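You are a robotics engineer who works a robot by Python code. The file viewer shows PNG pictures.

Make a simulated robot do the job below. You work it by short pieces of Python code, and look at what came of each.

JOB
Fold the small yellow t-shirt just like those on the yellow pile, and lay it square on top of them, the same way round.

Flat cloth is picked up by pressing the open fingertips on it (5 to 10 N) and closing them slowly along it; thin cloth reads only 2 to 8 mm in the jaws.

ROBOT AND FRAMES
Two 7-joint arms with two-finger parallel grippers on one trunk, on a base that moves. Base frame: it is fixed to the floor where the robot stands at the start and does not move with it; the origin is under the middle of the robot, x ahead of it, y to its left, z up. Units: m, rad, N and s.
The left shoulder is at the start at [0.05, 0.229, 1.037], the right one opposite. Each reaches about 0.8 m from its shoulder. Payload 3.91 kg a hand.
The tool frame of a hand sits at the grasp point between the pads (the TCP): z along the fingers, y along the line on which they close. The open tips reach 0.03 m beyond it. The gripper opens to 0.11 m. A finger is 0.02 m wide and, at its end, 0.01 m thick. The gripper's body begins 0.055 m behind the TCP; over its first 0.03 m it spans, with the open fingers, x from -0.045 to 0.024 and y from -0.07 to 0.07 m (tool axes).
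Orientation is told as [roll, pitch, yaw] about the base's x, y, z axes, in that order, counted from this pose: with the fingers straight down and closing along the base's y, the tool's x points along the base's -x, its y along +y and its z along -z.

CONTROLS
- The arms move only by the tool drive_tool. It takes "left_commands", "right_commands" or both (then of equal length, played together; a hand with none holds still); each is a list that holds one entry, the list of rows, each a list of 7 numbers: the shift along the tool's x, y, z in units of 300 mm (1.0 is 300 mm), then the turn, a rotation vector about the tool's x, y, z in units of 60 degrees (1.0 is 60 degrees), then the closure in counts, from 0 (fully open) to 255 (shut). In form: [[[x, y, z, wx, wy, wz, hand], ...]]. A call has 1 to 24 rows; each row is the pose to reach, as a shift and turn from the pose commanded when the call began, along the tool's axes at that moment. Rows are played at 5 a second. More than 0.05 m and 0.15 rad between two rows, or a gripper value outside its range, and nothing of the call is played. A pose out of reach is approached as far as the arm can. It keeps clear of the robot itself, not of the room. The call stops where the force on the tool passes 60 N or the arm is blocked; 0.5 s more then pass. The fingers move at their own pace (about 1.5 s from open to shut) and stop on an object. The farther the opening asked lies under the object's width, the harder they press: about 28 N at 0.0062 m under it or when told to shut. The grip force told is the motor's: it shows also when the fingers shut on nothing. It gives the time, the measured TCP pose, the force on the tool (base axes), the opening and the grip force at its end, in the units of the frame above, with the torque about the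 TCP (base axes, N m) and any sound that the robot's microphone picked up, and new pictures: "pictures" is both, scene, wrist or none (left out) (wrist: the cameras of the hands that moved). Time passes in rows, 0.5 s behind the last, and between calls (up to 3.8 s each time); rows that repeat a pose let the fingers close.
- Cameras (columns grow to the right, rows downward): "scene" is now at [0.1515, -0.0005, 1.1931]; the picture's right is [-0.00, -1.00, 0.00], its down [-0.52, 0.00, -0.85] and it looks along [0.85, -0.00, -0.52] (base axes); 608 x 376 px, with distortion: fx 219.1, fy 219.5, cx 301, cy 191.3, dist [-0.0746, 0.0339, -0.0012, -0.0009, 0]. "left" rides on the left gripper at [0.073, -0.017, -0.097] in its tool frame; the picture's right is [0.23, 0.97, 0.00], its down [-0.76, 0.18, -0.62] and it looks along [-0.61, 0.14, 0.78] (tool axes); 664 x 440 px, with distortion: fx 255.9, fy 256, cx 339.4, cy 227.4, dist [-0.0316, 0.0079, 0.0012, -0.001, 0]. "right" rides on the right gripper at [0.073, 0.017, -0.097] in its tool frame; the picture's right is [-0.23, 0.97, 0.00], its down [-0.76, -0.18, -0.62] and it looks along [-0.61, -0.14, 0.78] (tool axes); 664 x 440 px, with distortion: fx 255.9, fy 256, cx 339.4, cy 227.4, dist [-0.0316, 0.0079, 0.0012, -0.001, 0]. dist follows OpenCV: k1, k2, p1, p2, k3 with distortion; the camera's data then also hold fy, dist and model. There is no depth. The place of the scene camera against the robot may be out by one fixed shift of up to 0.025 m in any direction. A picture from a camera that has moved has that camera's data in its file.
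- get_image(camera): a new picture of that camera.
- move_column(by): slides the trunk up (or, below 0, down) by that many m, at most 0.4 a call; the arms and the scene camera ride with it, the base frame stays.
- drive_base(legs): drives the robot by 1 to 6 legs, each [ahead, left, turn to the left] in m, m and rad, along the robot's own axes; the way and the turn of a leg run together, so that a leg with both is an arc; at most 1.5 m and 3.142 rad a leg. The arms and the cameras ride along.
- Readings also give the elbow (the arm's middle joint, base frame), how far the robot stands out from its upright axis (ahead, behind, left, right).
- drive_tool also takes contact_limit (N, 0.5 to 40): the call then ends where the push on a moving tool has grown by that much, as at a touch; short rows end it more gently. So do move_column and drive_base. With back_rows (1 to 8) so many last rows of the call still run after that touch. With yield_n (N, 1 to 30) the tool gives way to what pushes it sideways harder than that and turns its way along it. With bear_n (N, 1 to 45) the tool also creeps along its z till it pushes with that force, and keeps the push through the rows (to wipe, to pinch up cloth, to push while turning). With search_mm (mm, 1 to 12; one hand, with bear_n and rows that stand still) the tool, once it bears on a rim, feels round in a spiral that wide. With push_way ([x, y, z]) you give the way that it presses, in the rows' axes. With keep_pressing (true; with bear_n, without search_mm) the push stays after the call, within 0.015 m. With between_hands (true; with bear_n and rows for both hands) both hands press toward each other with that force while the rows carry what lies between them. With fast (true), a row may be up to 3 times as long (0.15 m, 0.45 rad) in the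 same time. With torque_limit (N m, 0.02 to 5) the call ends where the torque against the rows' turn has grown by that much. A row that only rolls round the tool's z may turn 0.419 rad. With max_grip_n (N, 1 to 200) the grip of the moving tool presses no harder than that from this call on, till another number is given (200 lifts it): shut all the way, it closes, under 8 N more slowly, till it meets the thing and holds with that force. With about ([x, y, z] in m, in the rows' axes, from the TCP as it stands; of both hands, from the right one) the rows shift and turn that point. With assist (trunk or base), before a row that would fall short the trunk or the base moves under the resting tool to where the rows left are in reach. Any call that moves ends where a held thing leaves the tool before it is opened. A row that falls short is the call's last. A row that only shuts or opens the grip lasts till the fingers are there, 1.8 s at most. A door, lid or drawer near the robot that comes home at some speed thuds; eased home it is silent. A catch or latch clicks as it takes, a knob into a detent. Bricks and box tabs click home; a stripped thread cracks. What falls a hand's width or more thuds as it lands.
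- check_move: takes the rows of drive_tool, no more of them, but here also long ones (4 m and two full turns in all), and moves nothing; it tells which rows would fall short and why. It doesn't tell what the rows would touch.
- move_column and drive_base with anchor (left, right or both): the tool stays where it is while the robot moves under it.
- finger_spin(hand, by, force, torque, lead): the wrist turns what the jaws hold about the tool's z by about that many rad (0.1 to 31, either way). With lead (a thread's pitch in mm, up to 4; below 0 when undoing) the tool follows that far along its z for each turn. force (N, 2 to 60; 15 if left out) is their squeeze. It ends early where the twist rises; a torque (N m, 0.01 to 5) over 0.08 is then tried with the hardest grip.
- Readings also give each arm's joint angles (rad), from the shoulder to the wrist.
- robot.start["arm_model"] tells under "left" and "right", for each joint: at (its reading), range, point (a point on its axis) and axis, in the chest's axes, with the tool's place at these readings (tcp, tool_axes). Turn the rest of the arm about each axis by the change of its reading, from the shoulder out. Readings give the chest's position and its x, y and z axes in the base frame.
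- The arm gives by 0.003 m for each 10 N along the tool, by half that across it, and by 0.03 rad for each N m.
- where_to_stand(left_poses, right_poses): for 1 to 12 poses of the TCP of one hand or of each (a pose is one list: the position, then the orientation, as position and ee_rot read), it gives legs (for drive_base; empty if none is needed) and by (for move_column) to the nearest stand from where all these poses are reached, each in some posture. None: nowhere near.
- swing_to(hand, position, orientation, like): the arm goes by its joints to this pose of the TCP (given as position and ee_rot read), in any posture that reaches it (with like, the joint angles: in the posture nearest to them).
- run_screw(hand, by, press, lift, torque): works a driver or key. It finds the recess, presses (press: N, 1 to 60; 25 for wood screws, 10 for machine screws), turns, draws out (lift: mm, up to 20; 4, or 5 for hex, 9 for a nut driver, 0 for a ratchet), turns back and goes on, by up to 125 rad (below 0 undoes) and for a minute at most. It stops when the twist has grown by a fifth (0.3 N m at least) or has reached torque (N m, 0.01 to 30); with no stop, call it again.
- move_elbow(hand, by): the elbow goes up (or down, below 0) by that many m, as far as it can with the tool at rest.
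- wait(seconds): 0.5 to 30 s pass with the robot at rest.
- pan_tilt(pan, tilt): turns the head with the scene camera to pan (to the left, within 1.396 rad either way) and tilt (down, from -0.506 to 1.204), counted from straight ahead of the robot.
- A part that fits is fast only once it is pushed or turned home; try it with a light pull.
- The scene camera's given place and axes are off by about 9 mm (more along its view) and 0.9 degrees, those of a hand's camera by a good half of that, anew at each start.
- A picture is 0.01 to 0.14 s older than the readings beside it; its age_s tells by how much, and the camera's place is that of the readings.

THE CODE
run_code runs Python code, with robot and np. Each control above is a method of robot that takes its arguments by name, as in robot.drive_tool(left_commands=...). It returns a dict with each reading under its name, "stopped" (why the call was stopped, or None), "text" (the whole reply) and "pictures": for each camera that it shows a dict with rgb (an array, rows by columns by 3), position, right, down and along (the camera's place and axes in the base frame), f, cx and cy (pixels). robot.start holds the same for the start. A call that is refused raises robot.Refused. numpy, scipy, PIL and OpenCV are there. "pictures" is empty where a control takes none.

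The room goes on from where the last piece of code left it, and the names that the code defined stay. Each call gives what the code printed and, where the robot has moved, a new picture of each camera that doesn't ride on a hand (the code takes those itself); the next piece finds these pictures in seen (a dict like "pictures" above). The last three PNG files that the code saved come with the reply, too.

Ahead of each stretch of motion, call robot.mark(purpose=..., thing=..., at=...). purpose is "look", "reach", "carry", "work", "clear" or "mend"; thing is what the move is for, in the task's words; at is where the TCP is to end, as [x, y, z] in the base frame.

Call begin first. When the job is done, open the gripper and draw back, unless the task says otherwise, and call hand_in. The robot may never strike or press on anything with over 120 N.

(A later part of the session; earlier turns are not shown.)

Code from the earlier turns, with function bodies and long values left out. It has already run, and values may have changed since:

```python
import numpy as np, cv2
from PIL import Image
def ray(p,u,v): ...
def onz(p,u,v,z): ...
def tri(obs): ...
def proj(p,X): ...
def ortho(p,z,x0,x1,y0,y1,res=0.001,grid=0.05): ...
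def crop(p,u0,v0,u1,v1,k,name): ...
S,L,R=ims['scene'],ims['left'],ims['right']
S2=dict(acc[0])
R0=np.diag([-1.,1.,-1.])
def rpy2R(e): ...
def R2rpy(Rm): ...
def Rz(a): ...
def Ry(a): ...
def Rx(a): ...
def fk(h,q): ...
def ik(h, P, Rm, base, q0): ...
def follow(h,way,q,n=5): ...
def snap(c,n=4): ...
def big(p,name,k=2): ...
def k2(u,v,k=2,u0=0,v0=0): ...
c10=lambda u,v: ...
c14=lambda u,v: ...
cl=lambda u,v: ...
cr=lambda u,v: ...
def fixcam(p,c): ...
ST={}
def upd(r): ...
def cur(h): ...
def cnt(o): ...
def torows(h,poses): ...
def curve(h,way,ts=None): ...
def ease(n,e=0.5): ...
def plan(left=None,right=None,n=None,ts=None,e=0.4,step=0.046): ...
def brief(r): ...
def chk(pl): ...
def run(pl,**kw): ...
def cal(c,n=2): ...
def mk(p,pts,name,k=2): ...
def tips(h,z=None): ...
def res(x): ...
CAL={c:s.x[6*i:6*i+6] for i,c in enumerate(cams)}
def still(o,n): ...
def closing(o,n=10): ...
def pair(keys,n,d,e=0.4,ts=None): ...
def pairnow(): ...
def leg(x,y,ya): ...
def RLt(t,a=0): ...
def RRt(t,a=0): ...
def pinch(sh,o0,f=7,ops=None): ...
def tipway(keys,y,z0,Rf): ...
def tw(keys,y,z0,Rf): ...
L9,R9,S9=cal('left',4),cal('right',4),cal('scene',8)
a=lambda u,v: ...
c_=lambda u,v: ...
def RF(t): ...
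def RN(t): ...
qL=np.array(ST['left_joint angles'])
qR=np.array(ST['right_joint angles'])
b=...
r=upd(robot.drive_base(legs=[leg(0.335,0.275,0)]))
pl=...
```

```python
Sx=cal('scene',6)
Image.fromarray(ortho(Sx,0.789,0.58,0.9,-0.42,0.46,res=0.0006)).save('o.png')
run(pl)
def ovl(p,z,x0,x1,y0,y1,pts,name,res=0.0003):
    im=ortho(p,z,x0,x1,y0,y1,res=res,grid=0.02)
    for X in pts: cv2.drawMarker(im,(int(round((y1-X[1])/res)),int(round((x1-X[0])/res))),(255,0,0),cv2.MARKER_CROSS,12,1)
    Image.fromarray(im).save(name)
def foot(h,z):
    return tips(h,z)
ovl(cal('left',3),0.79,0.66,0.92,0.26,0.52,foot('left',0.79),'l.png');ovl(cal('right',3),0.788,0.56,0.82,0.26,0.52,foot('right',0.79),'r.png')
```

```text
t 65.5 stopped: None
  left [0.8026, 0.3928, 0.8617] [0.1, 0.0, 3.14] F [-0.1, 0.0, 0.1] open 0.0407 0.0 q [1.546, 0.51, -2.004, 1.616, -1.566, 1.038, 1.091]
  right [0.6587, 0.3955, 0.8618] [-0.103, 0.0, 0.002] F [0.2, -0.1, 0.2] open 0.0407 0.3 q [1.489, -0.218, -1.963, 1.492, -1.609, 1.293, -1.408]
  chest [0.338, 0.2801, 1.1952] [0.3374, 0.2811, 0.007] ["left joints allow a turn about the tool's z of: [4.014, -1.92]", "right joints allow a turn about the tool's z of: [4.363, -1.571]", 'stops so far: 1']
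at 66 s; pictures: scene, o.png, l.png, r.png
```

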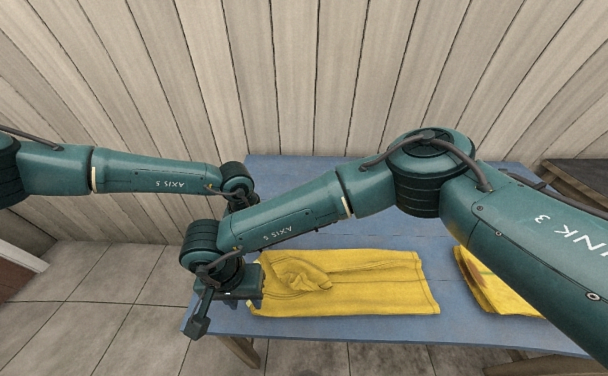

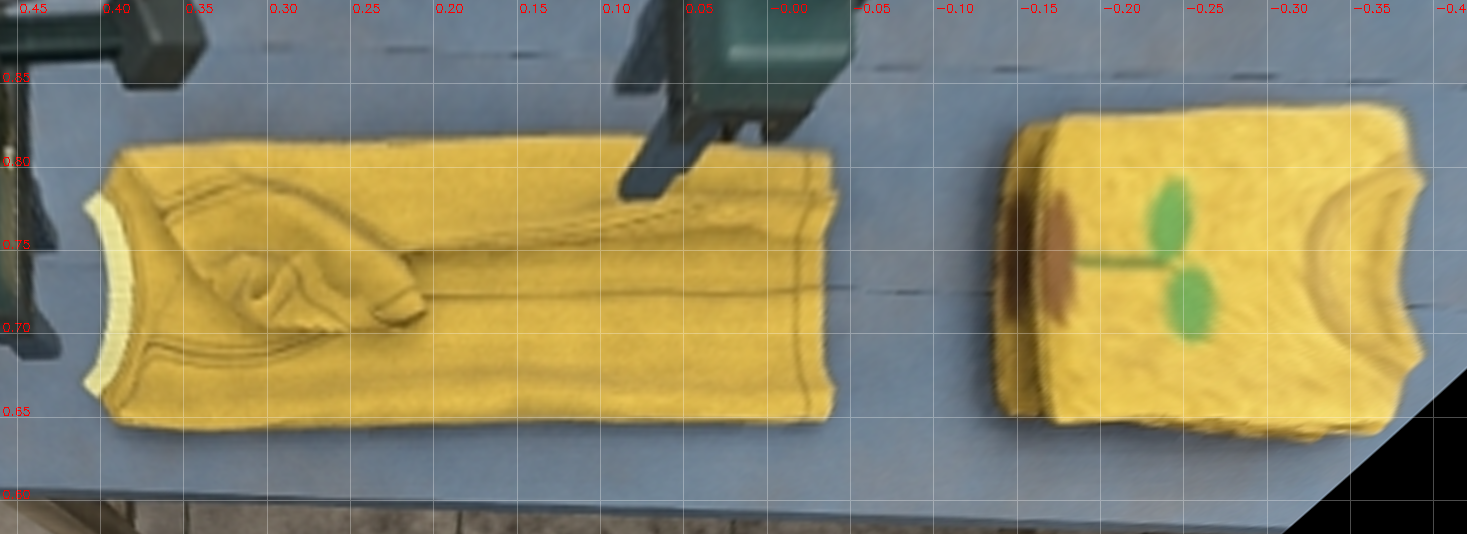

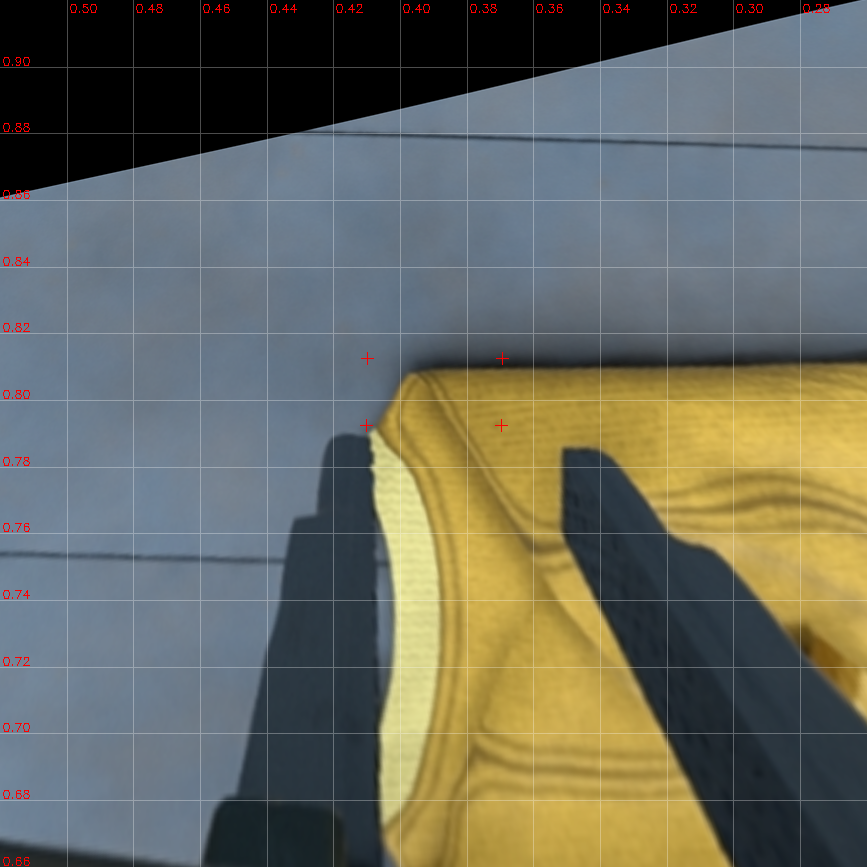

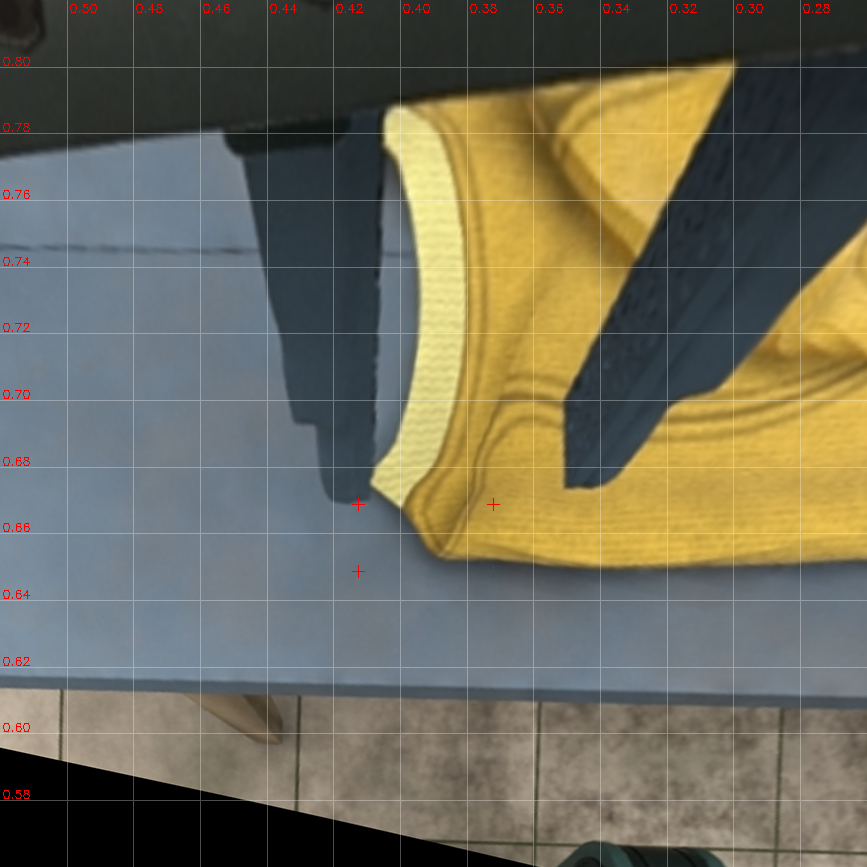

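```python
La,Ra_,Sa=cal('left',4),cal('right',4),cal('scene',8)
big(La,'l.png');big(Ra_,'r.png');crop(Sa,240,240,360,325,10,'s.png')
```

```text
at 66 s; pictures: l.png, r.png, s.png
```

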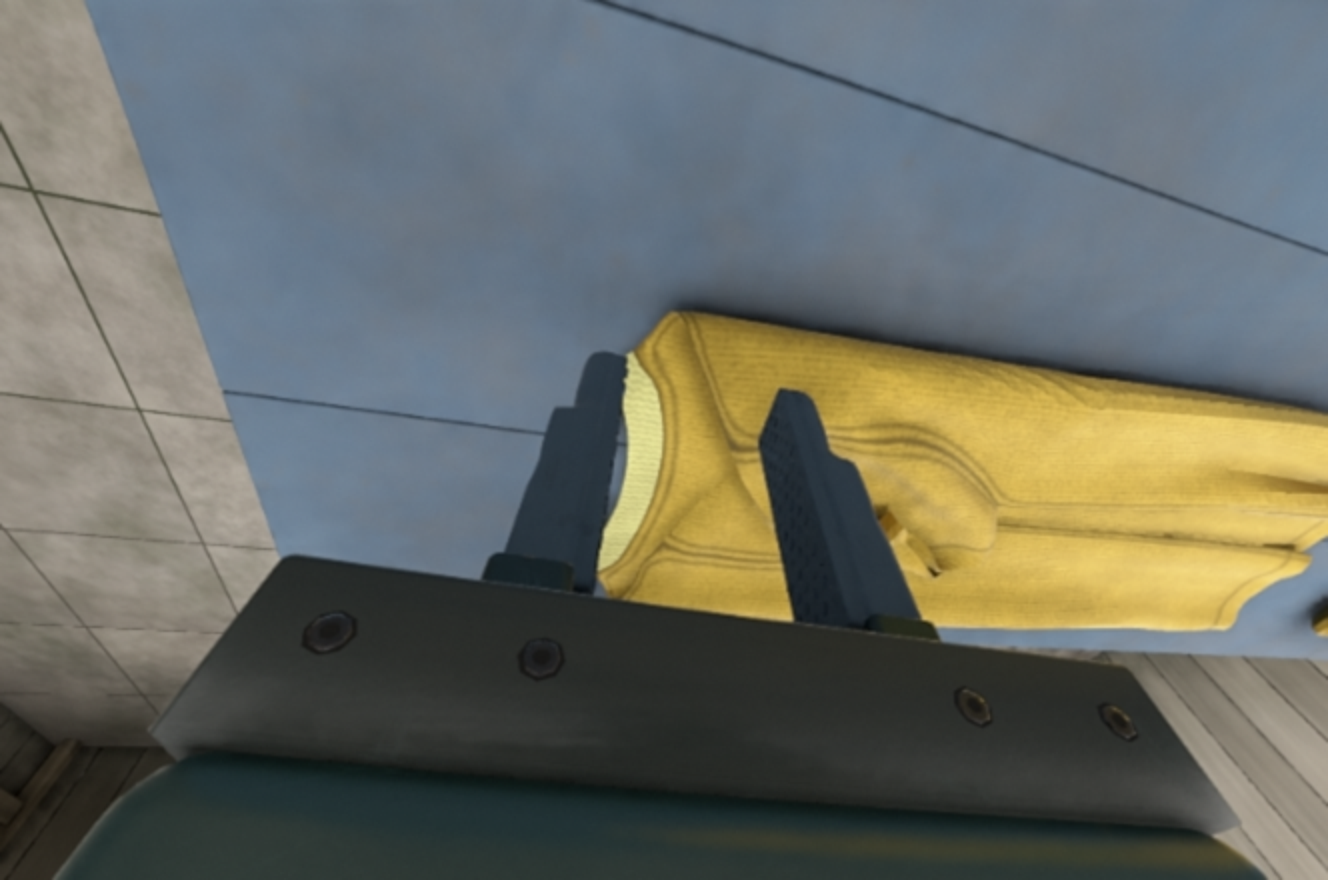

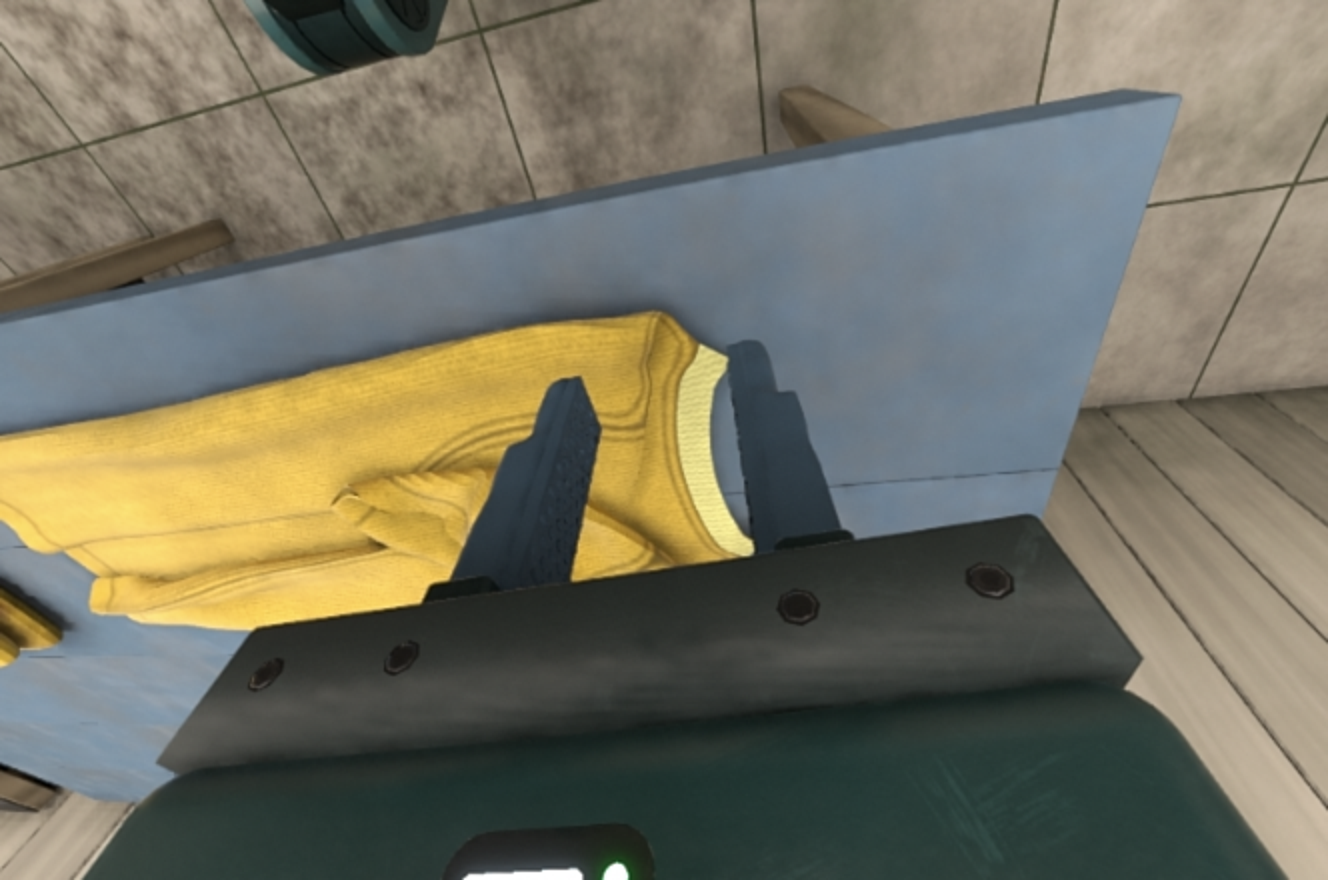

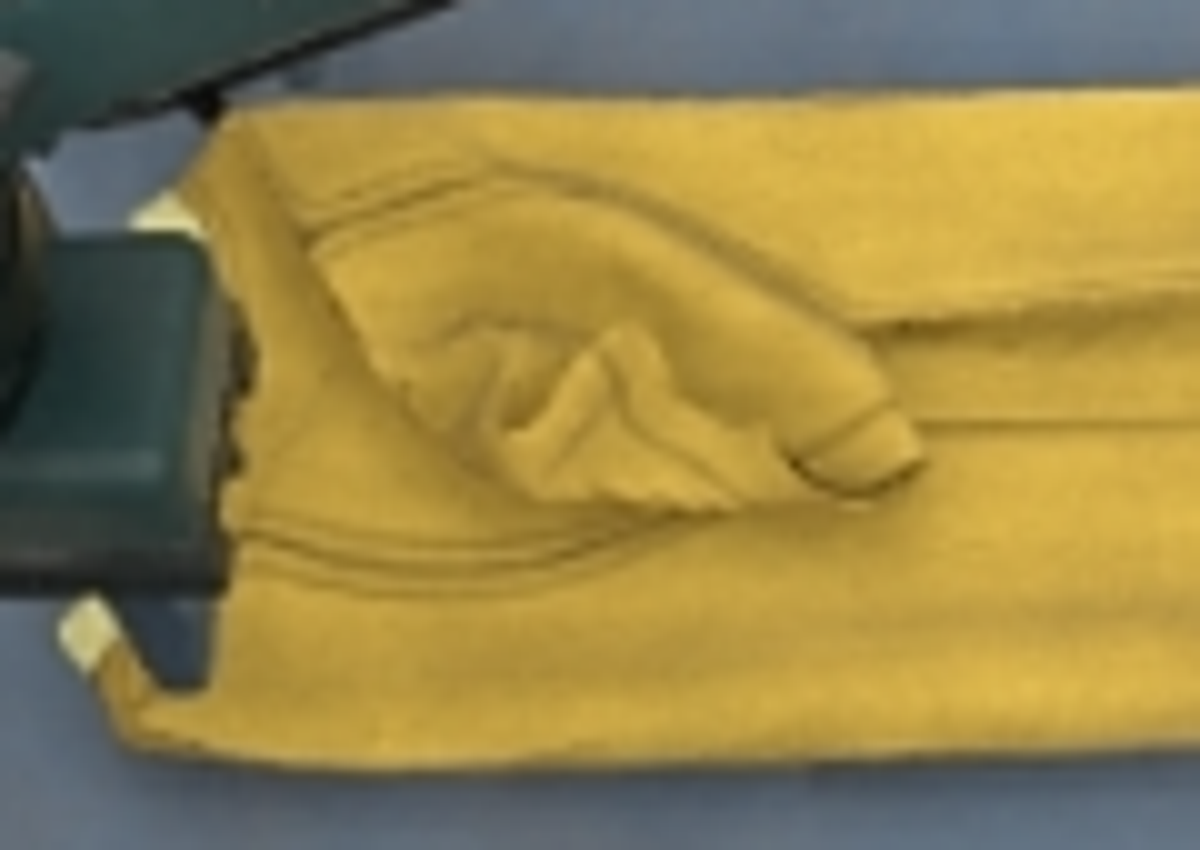

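```python
pl=plan(left=[([0.800,0.396,0.826],RF(-0.1),0.04)],right=[([0.661,0.393,0.824],RN(-0.1),0.04)],n=4,e=0.6)
c=chk(pl)
if 'every row' in c['text']:
    run(pl)
    r=upd(robot.drive_tool(left_commands=[still(0.04,5)],right_commands=[still(0.04,5)],bear_n=7));brief(r)
    big(snap('left',1),'l0.png');big(snap('right',1),'r0.png')
    if min(r['left_contact_force'][2],r['right_contact_force'][2])>4:
        r=pinch({'left':[0,-0.017,0],'right':[0,-0.017,0]},0.04)
    big(snap('left',1),'l.png');big(snap('right',1),'r.png')
```

```text
4 rows: every row is in reach
t 66.8 stopped: None
  left [0.7992, 0.3966, 0.8262] [0.1, 0.0, 3.138] F [-0.4, -0.1, 0.1] open 0.0407 0.0 q [1.492, 0.49, -2.049, 1.573, -1.599, 0.969, 1.086]
  right [0.6613, 0.3931, 0.8241] [-0.103, -0.002, 0.002] F [-0.1, -0.1, 0.2] open 0.0407 0.0 q [1.415, -0.23, -2.026, 1.428, -1.656, 1.239, -1.428]
  chest [0.338, 0.2802, 1.1953] [0.3375, 0.2811, 0.007] ["left joints allow a turn about the tool's z of: [4.014, -1.92]", "right joints allow a turn about the tool's z of: [4.887, -1.571]", 'stops so far: 1']
t 68.3 stopped: None
  left [0.8, 0.3958, 0.8179] [0.096, 0.005, 3.14] F [0.0, 0.7, 6.8] open 0.0407 0.3 q [1.475, 0.478, -2.053, 1.553, -1.611, 0.956, 1.087]
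  right [0.6607, 0.3923, 0.8122] [-0.103, -0.002, 0.002] F [0.3, -0.3, 1.8] open 0.0407 0.1 q [1.393, -0.237, -2.046, 1.405, -1.67, 1.223, -1.435]
  chest [0.3375, 0.2801, 1.1953] [0.3375, 0.2811, 0.007] ["left joints allow a turn about the tool's z of: [4.014, -1.92]", "right joints allow a turn about the tool's z of: [4.538, -1.571]", 'stops so far: 1']
at 68 s; pictures: scene, r0.png, l.png, r.png
```

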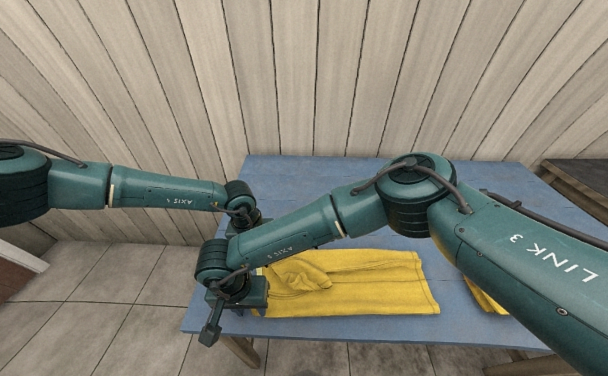

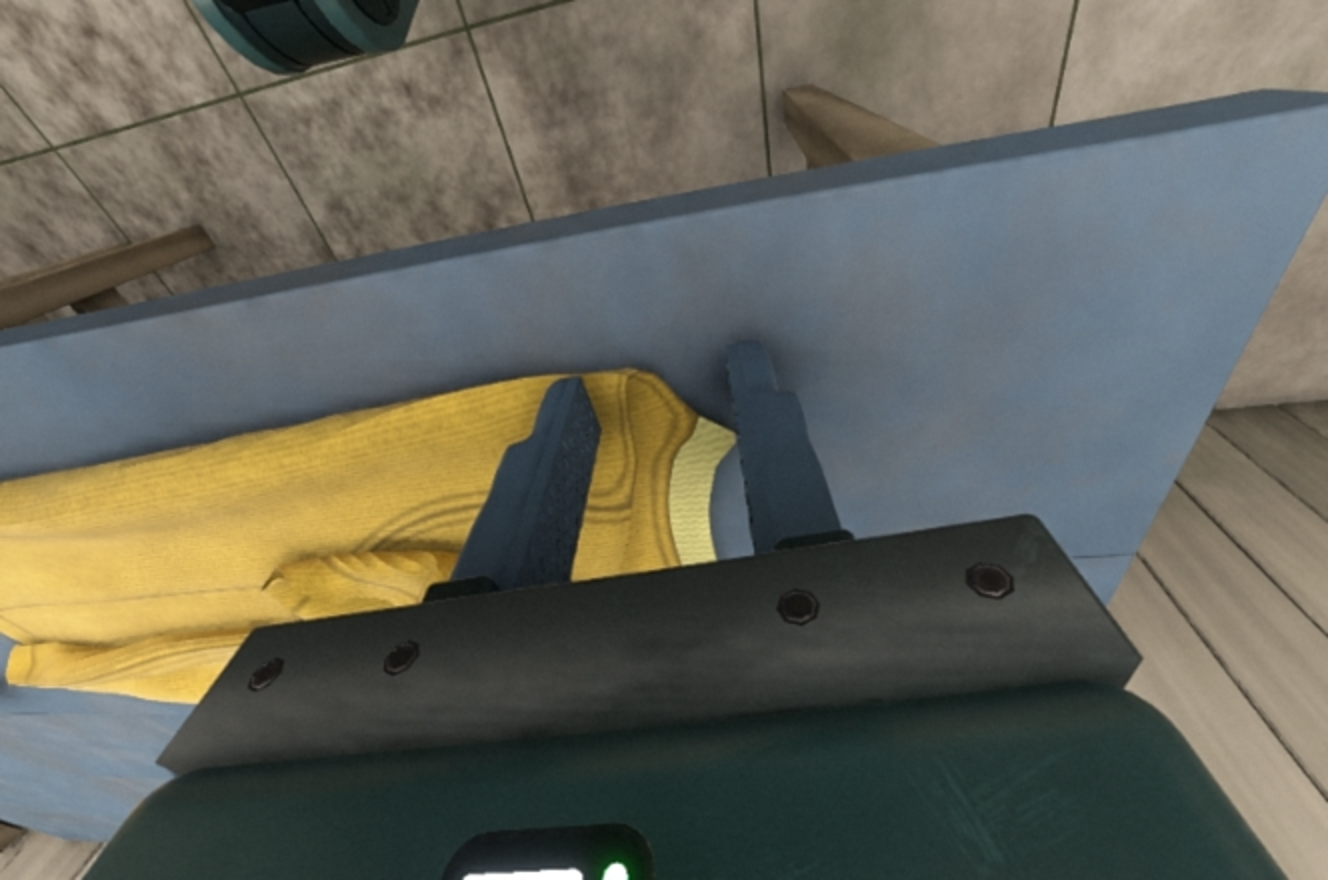

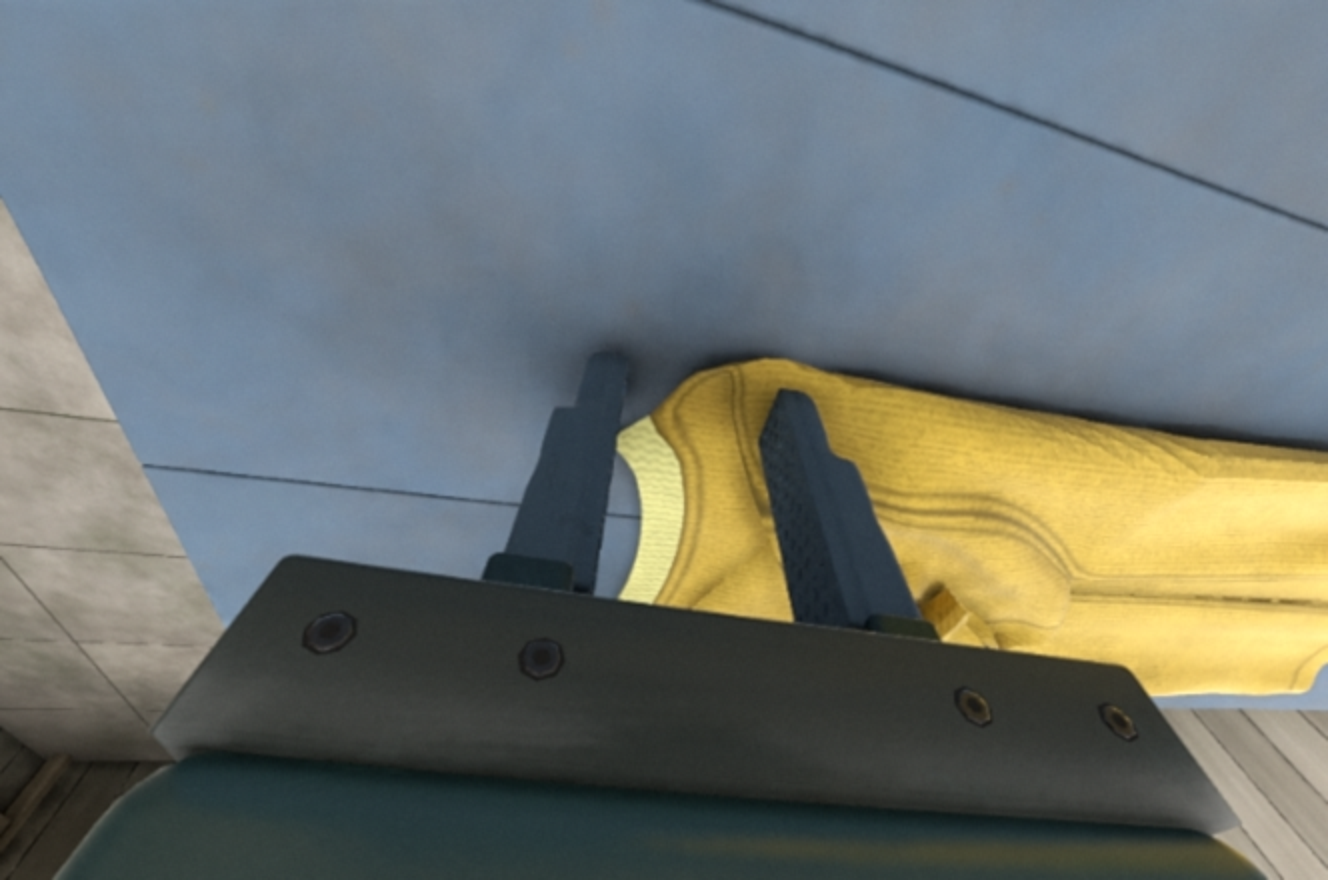

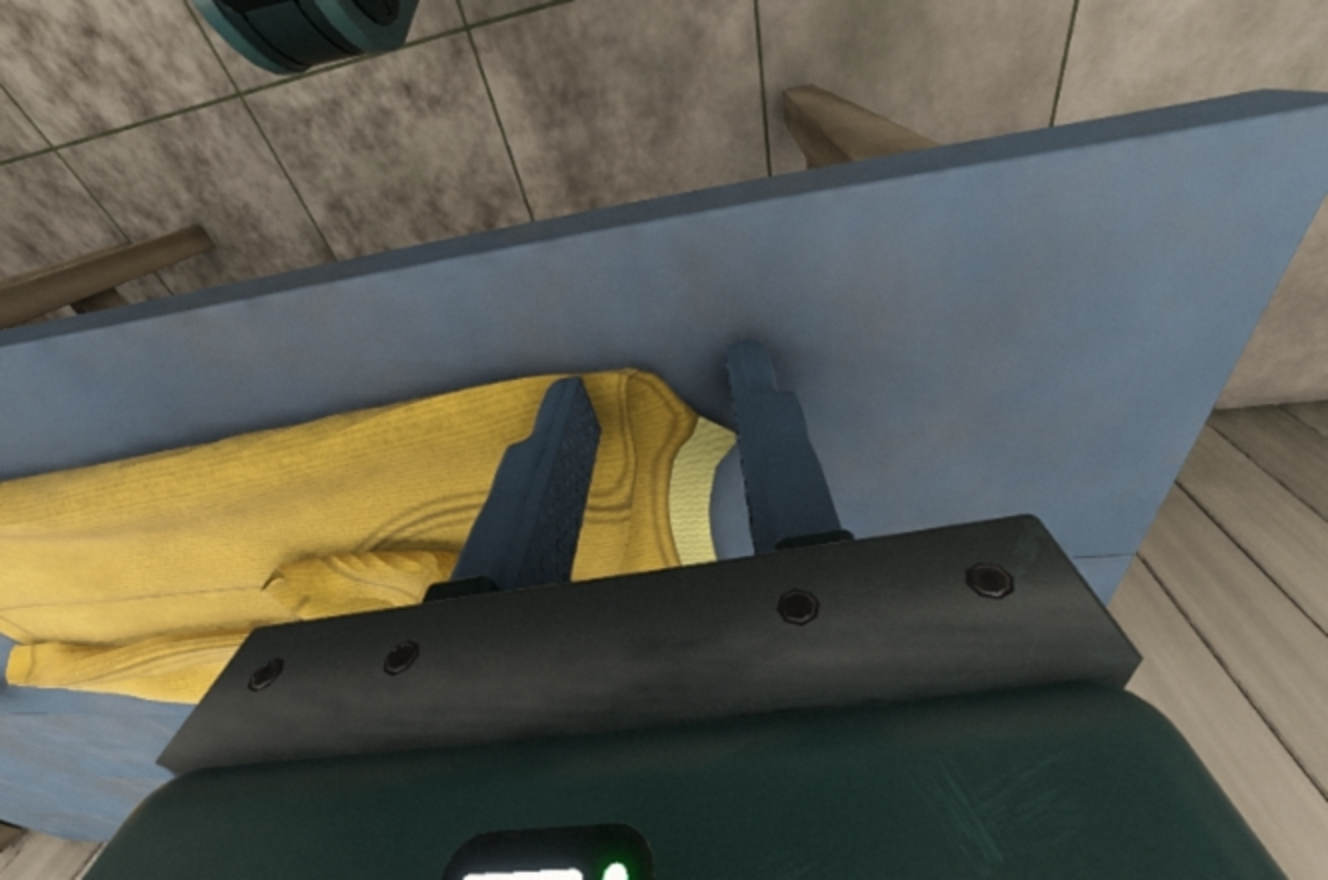

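```python
r=pinch({'left':[0,-0.017,0],'right':[0,-0.017,0]},0.04,ops=[0.04,0.04,0.034,0.028,0.022,0.016,0,0])
big(snap('left',1),'l.png');big(snap('right',1),'r.png')
Image.fromarray(ortho(cal('scene',4),0.789,0.58,0.9,-0.15,0.46,res=0.0005)).save('o.png')
```

```text
t 70.2 stopped: None
  left [0.7996, 0.3788, 0.8191] [0.1, 0.005, -3.14] F [0.3, 1.5, 6.3] open 0.0076 5.6 q [1.47, 0.438, -2.042, 1.538, -1.613, 0.963, 1.117]
  right [0.661, 0.3765, 0.8128] [-0.092, -0.002, -0.003] F [0.0, 1.9, 7.5] open 0.0056 5.1 q [1.407, -0.183, -2.051, 1.477, -1.689, 1.203, -1.41]
  chest [0.3374, 0.2802, 1.1954] [0.3374, 0.2811, 0.007] ["left joints allow a turn about the tool's z of: [4.014, -1.92]", "right joints allow a turn about the tool's z of: [4.887, -1.571]", 'stops so far: 1']
at 70 s; pictures: scene, l.png, r.png, o.png
```

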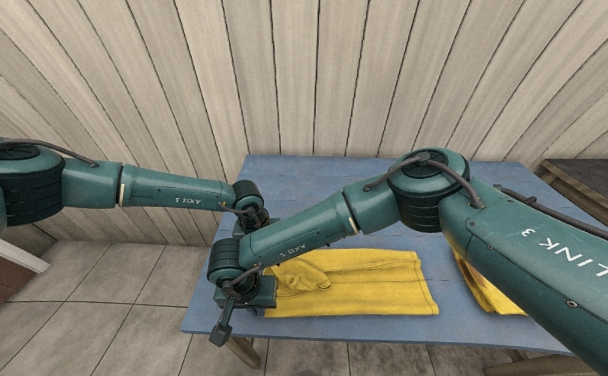

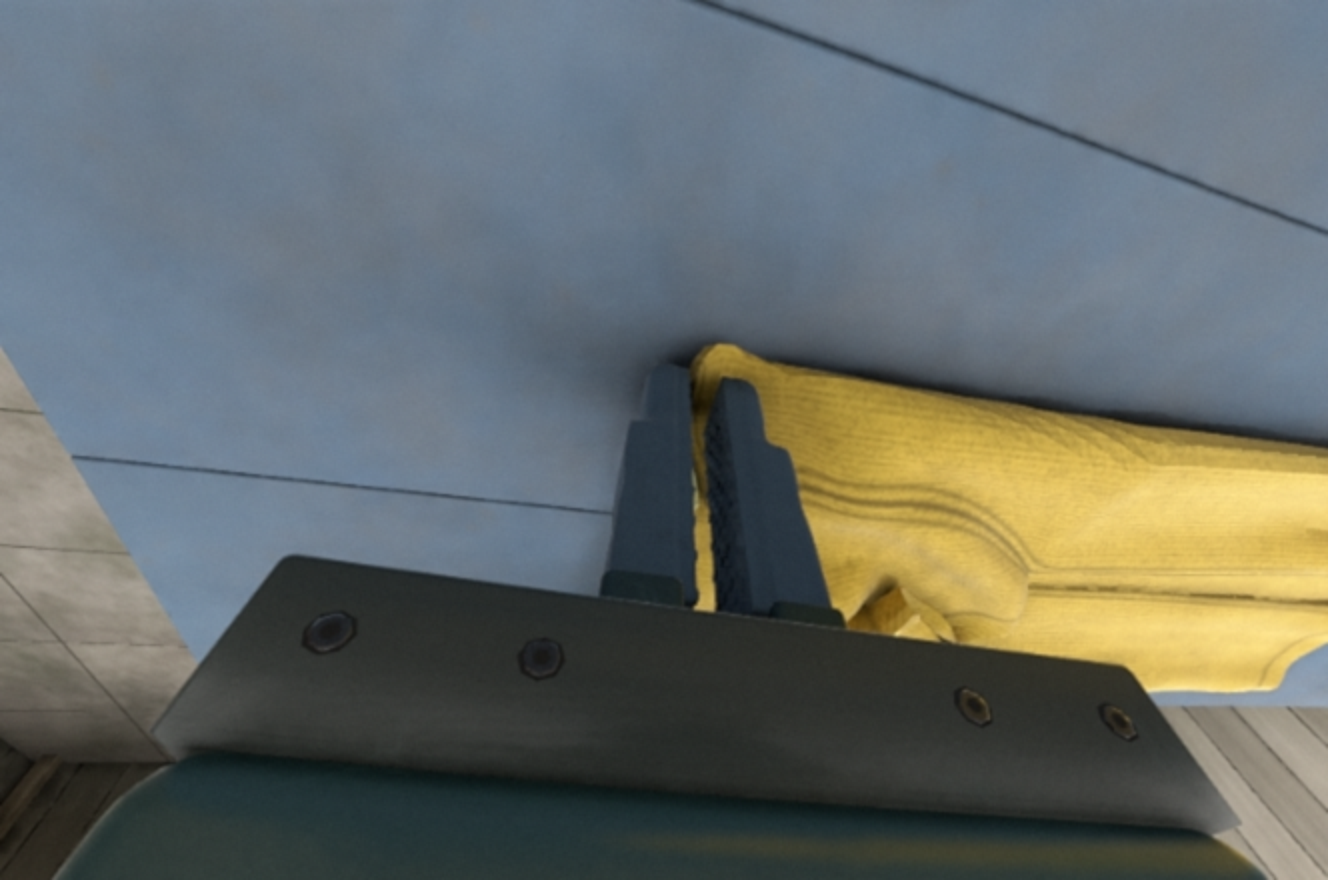

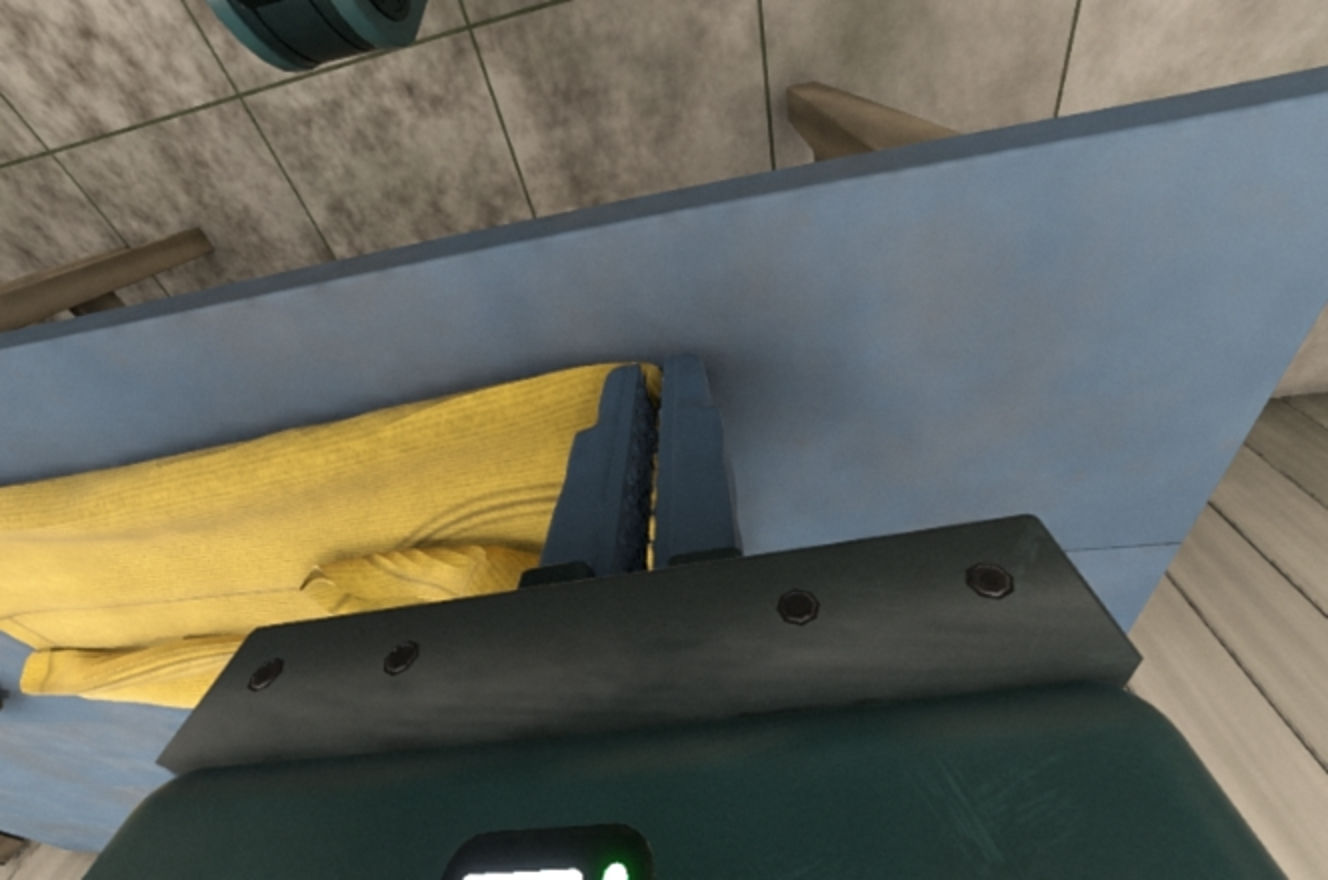

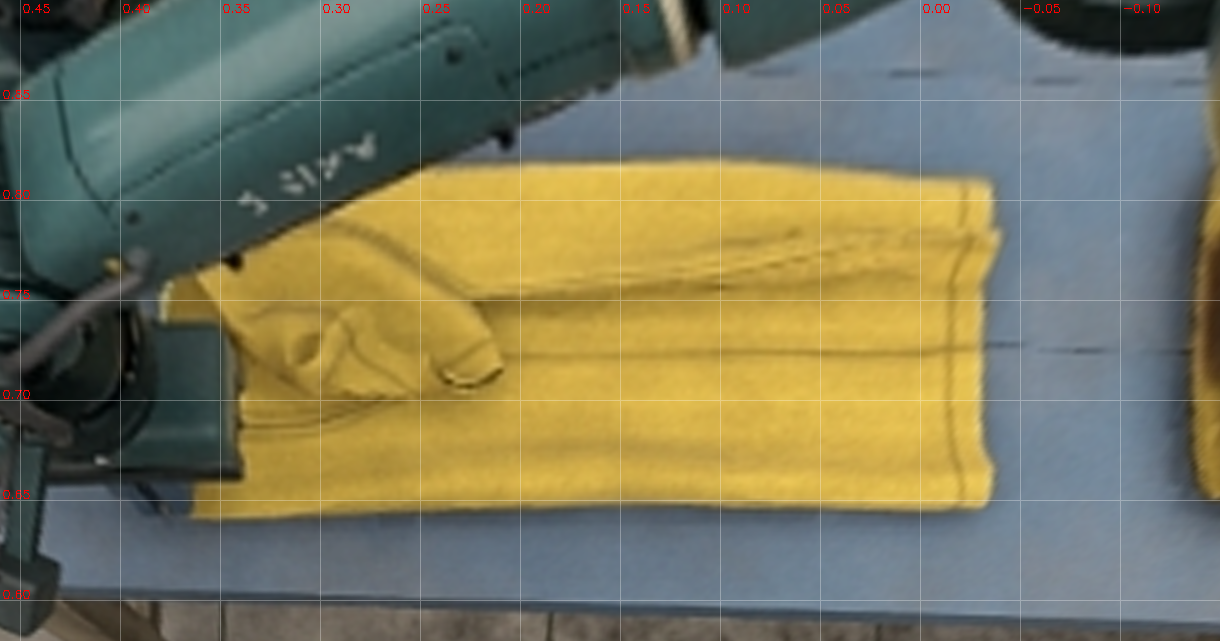

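```python
robot.mark(purpose="work",thing="fold the t-shirt in half, shoulders onto the hem",at=[0.80,-0.044,0.83])
ZL,ZR=0.7875,0.7815
def tp(x,y,z,Rm,o=0): return (np.array([x,y,z])-Rm[:,2]*0.03,Rm,o)
def both(keys,xl=0.800,xr=0.661):
    return dict(left=[tp(xl,y,ZL+h,RF(t),o) for y,h,t,o in keys],right=[tp(xr,y,ZR+h,RN(t),o) for y,h,t,o in keys])
pl=plan(**both([(0.368,0.045,0.05,0),(0.345,0.10,0.3,0)]),n=7,ts=[0,0.45,1],e=0.6)
c=chk(pl)
if 'every row' in c['text']: run(pl)
big(snap('left',1),'l.png');big(snap('right',1),'r.png');big(snap('scene',2),'s.png')
```

```text
7 rows: every row is in reach
t 72.1 stopped: None
  left [0.8005, 0.3359, 0.9128] [-0.304, -0.007, -3.136] F [0.4, -0.4, -0.1] open 0.0029 27.9 q [1.667, 0.129, -2.032, 1.44, -1.492, 1.433, 1.276]
  right [0.6616, 0.335, 0.9088] [0.289, 0.002, 0.0] F [0.1, -0.3, -0.3] open 0.0031 28.3 q [1.55, 0.244, -1.901, 1.967, -1.784, 0.988, -1.36]
  chest [0.3384, 0.2802, 1.1953] [0.3375, 0.2811, 0.007] ["left joints allow a turn about the tool's z of: [4.189, -1.745]", "right joints allow a turn about the tool's z of: [5.061, -1.571]", 'stops so far: 1']
at 72 s; pictures: scene, l.png, r.png, s.png
```

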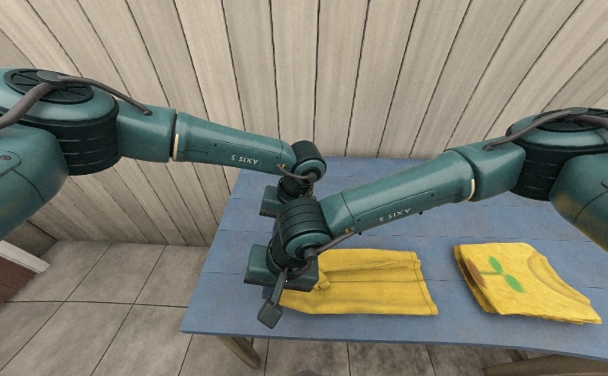

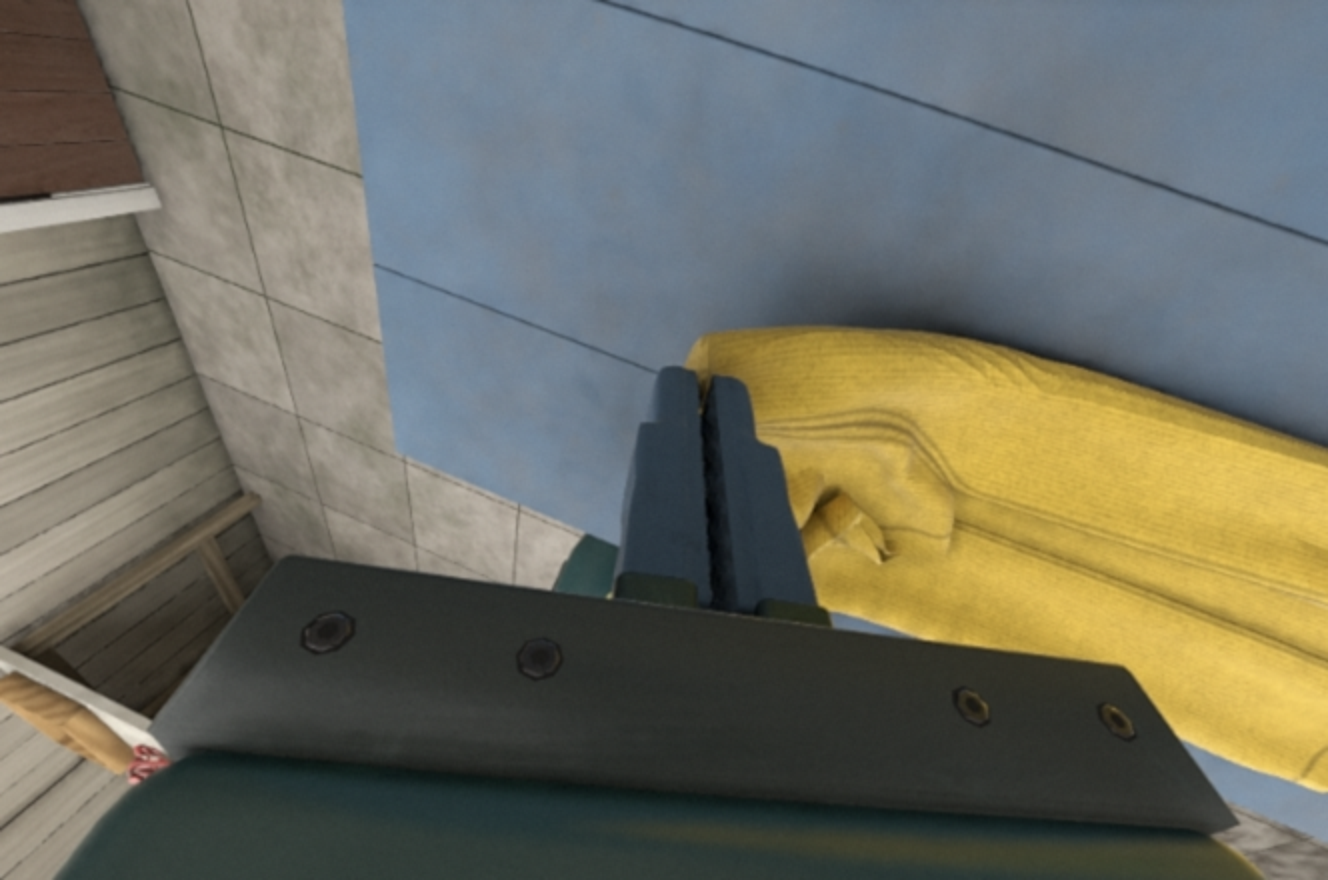

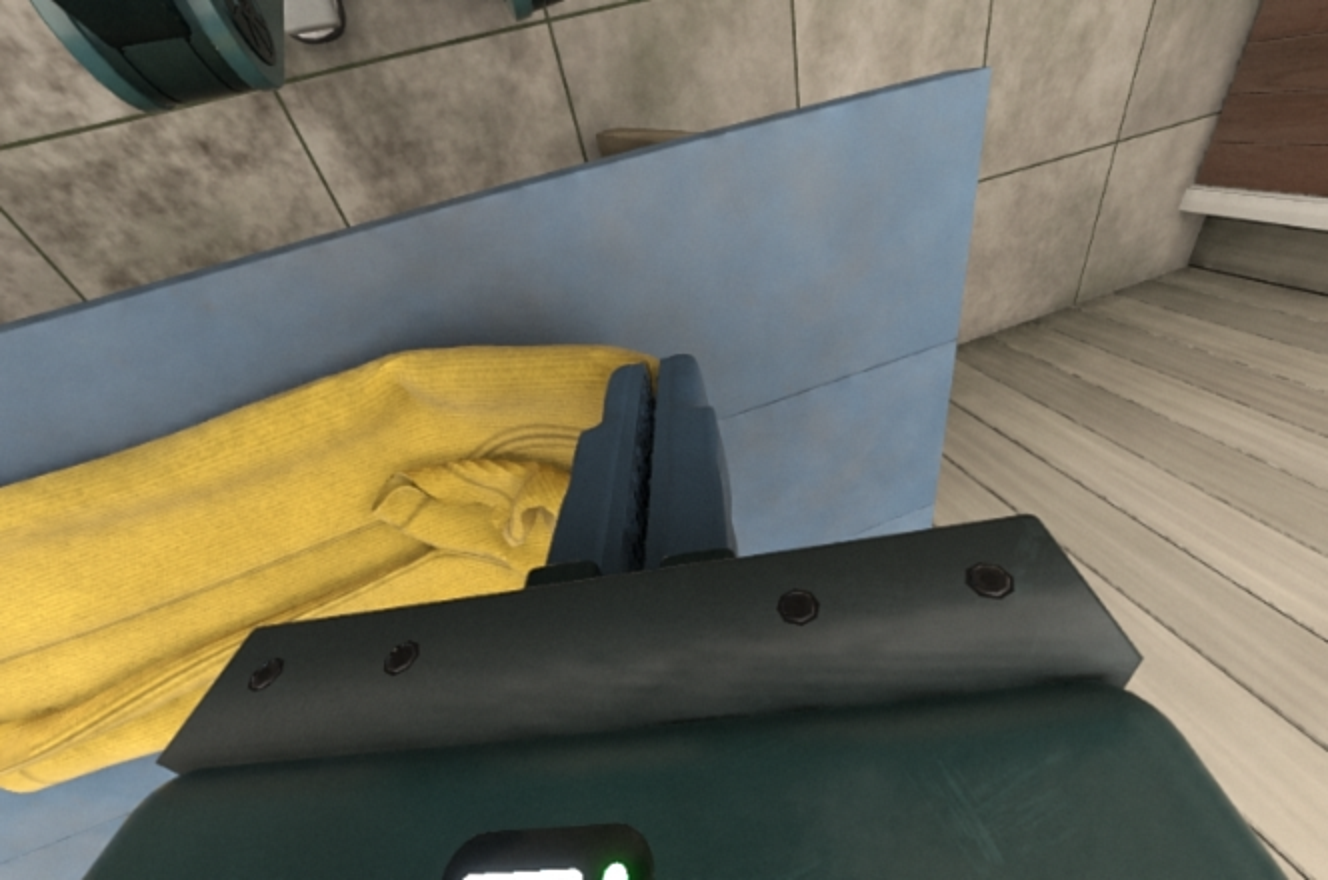

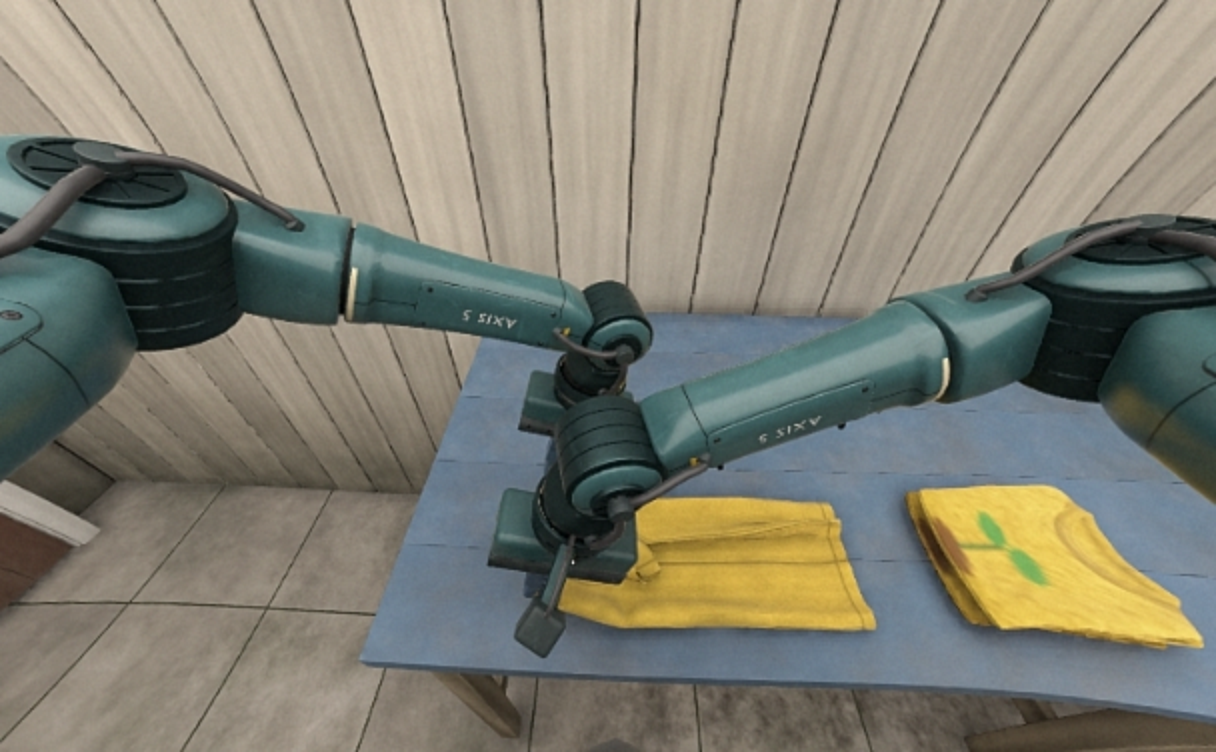

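```python
r=upd(robot.drive_base(legs=[leg(0.3375,-0.044,0.007)]));brief(r)
big(snap('left',1),'l.png');big(snap('right',1),'r.png')
Image.fromarray(ortho(cal('scene',4),0.789,0.58,0.9,-0.4,0.4,res=0.0006)).save('o.png')
```

```text
t 75.7 stopped: None
  left [0.8005, 0.0099, 0.9129] [-0.303, -0.007, -3.131] F [0.3, -0.2, -0.1] open 0.0029 28.6 q [1.667, 0.129, -2.032, 1.44, -1.492, 1.433, 1.276]
  right [0.6619, 0.0084, 0.9077] [0.299, 0.002, 0.005] F [0.1, 0.0, -0.2] open 0.0031 28.0 q [1.545, 0.25, -1.902, 1.969, -1.791, 0.979, -1.361]
  chest [0.3388, -0.0487, 1.1954] [0.3426, -0.0503, 0.009] ['stops so far: 1']
at 76 s; pictures: scene, l.png, r.png, o.png
```

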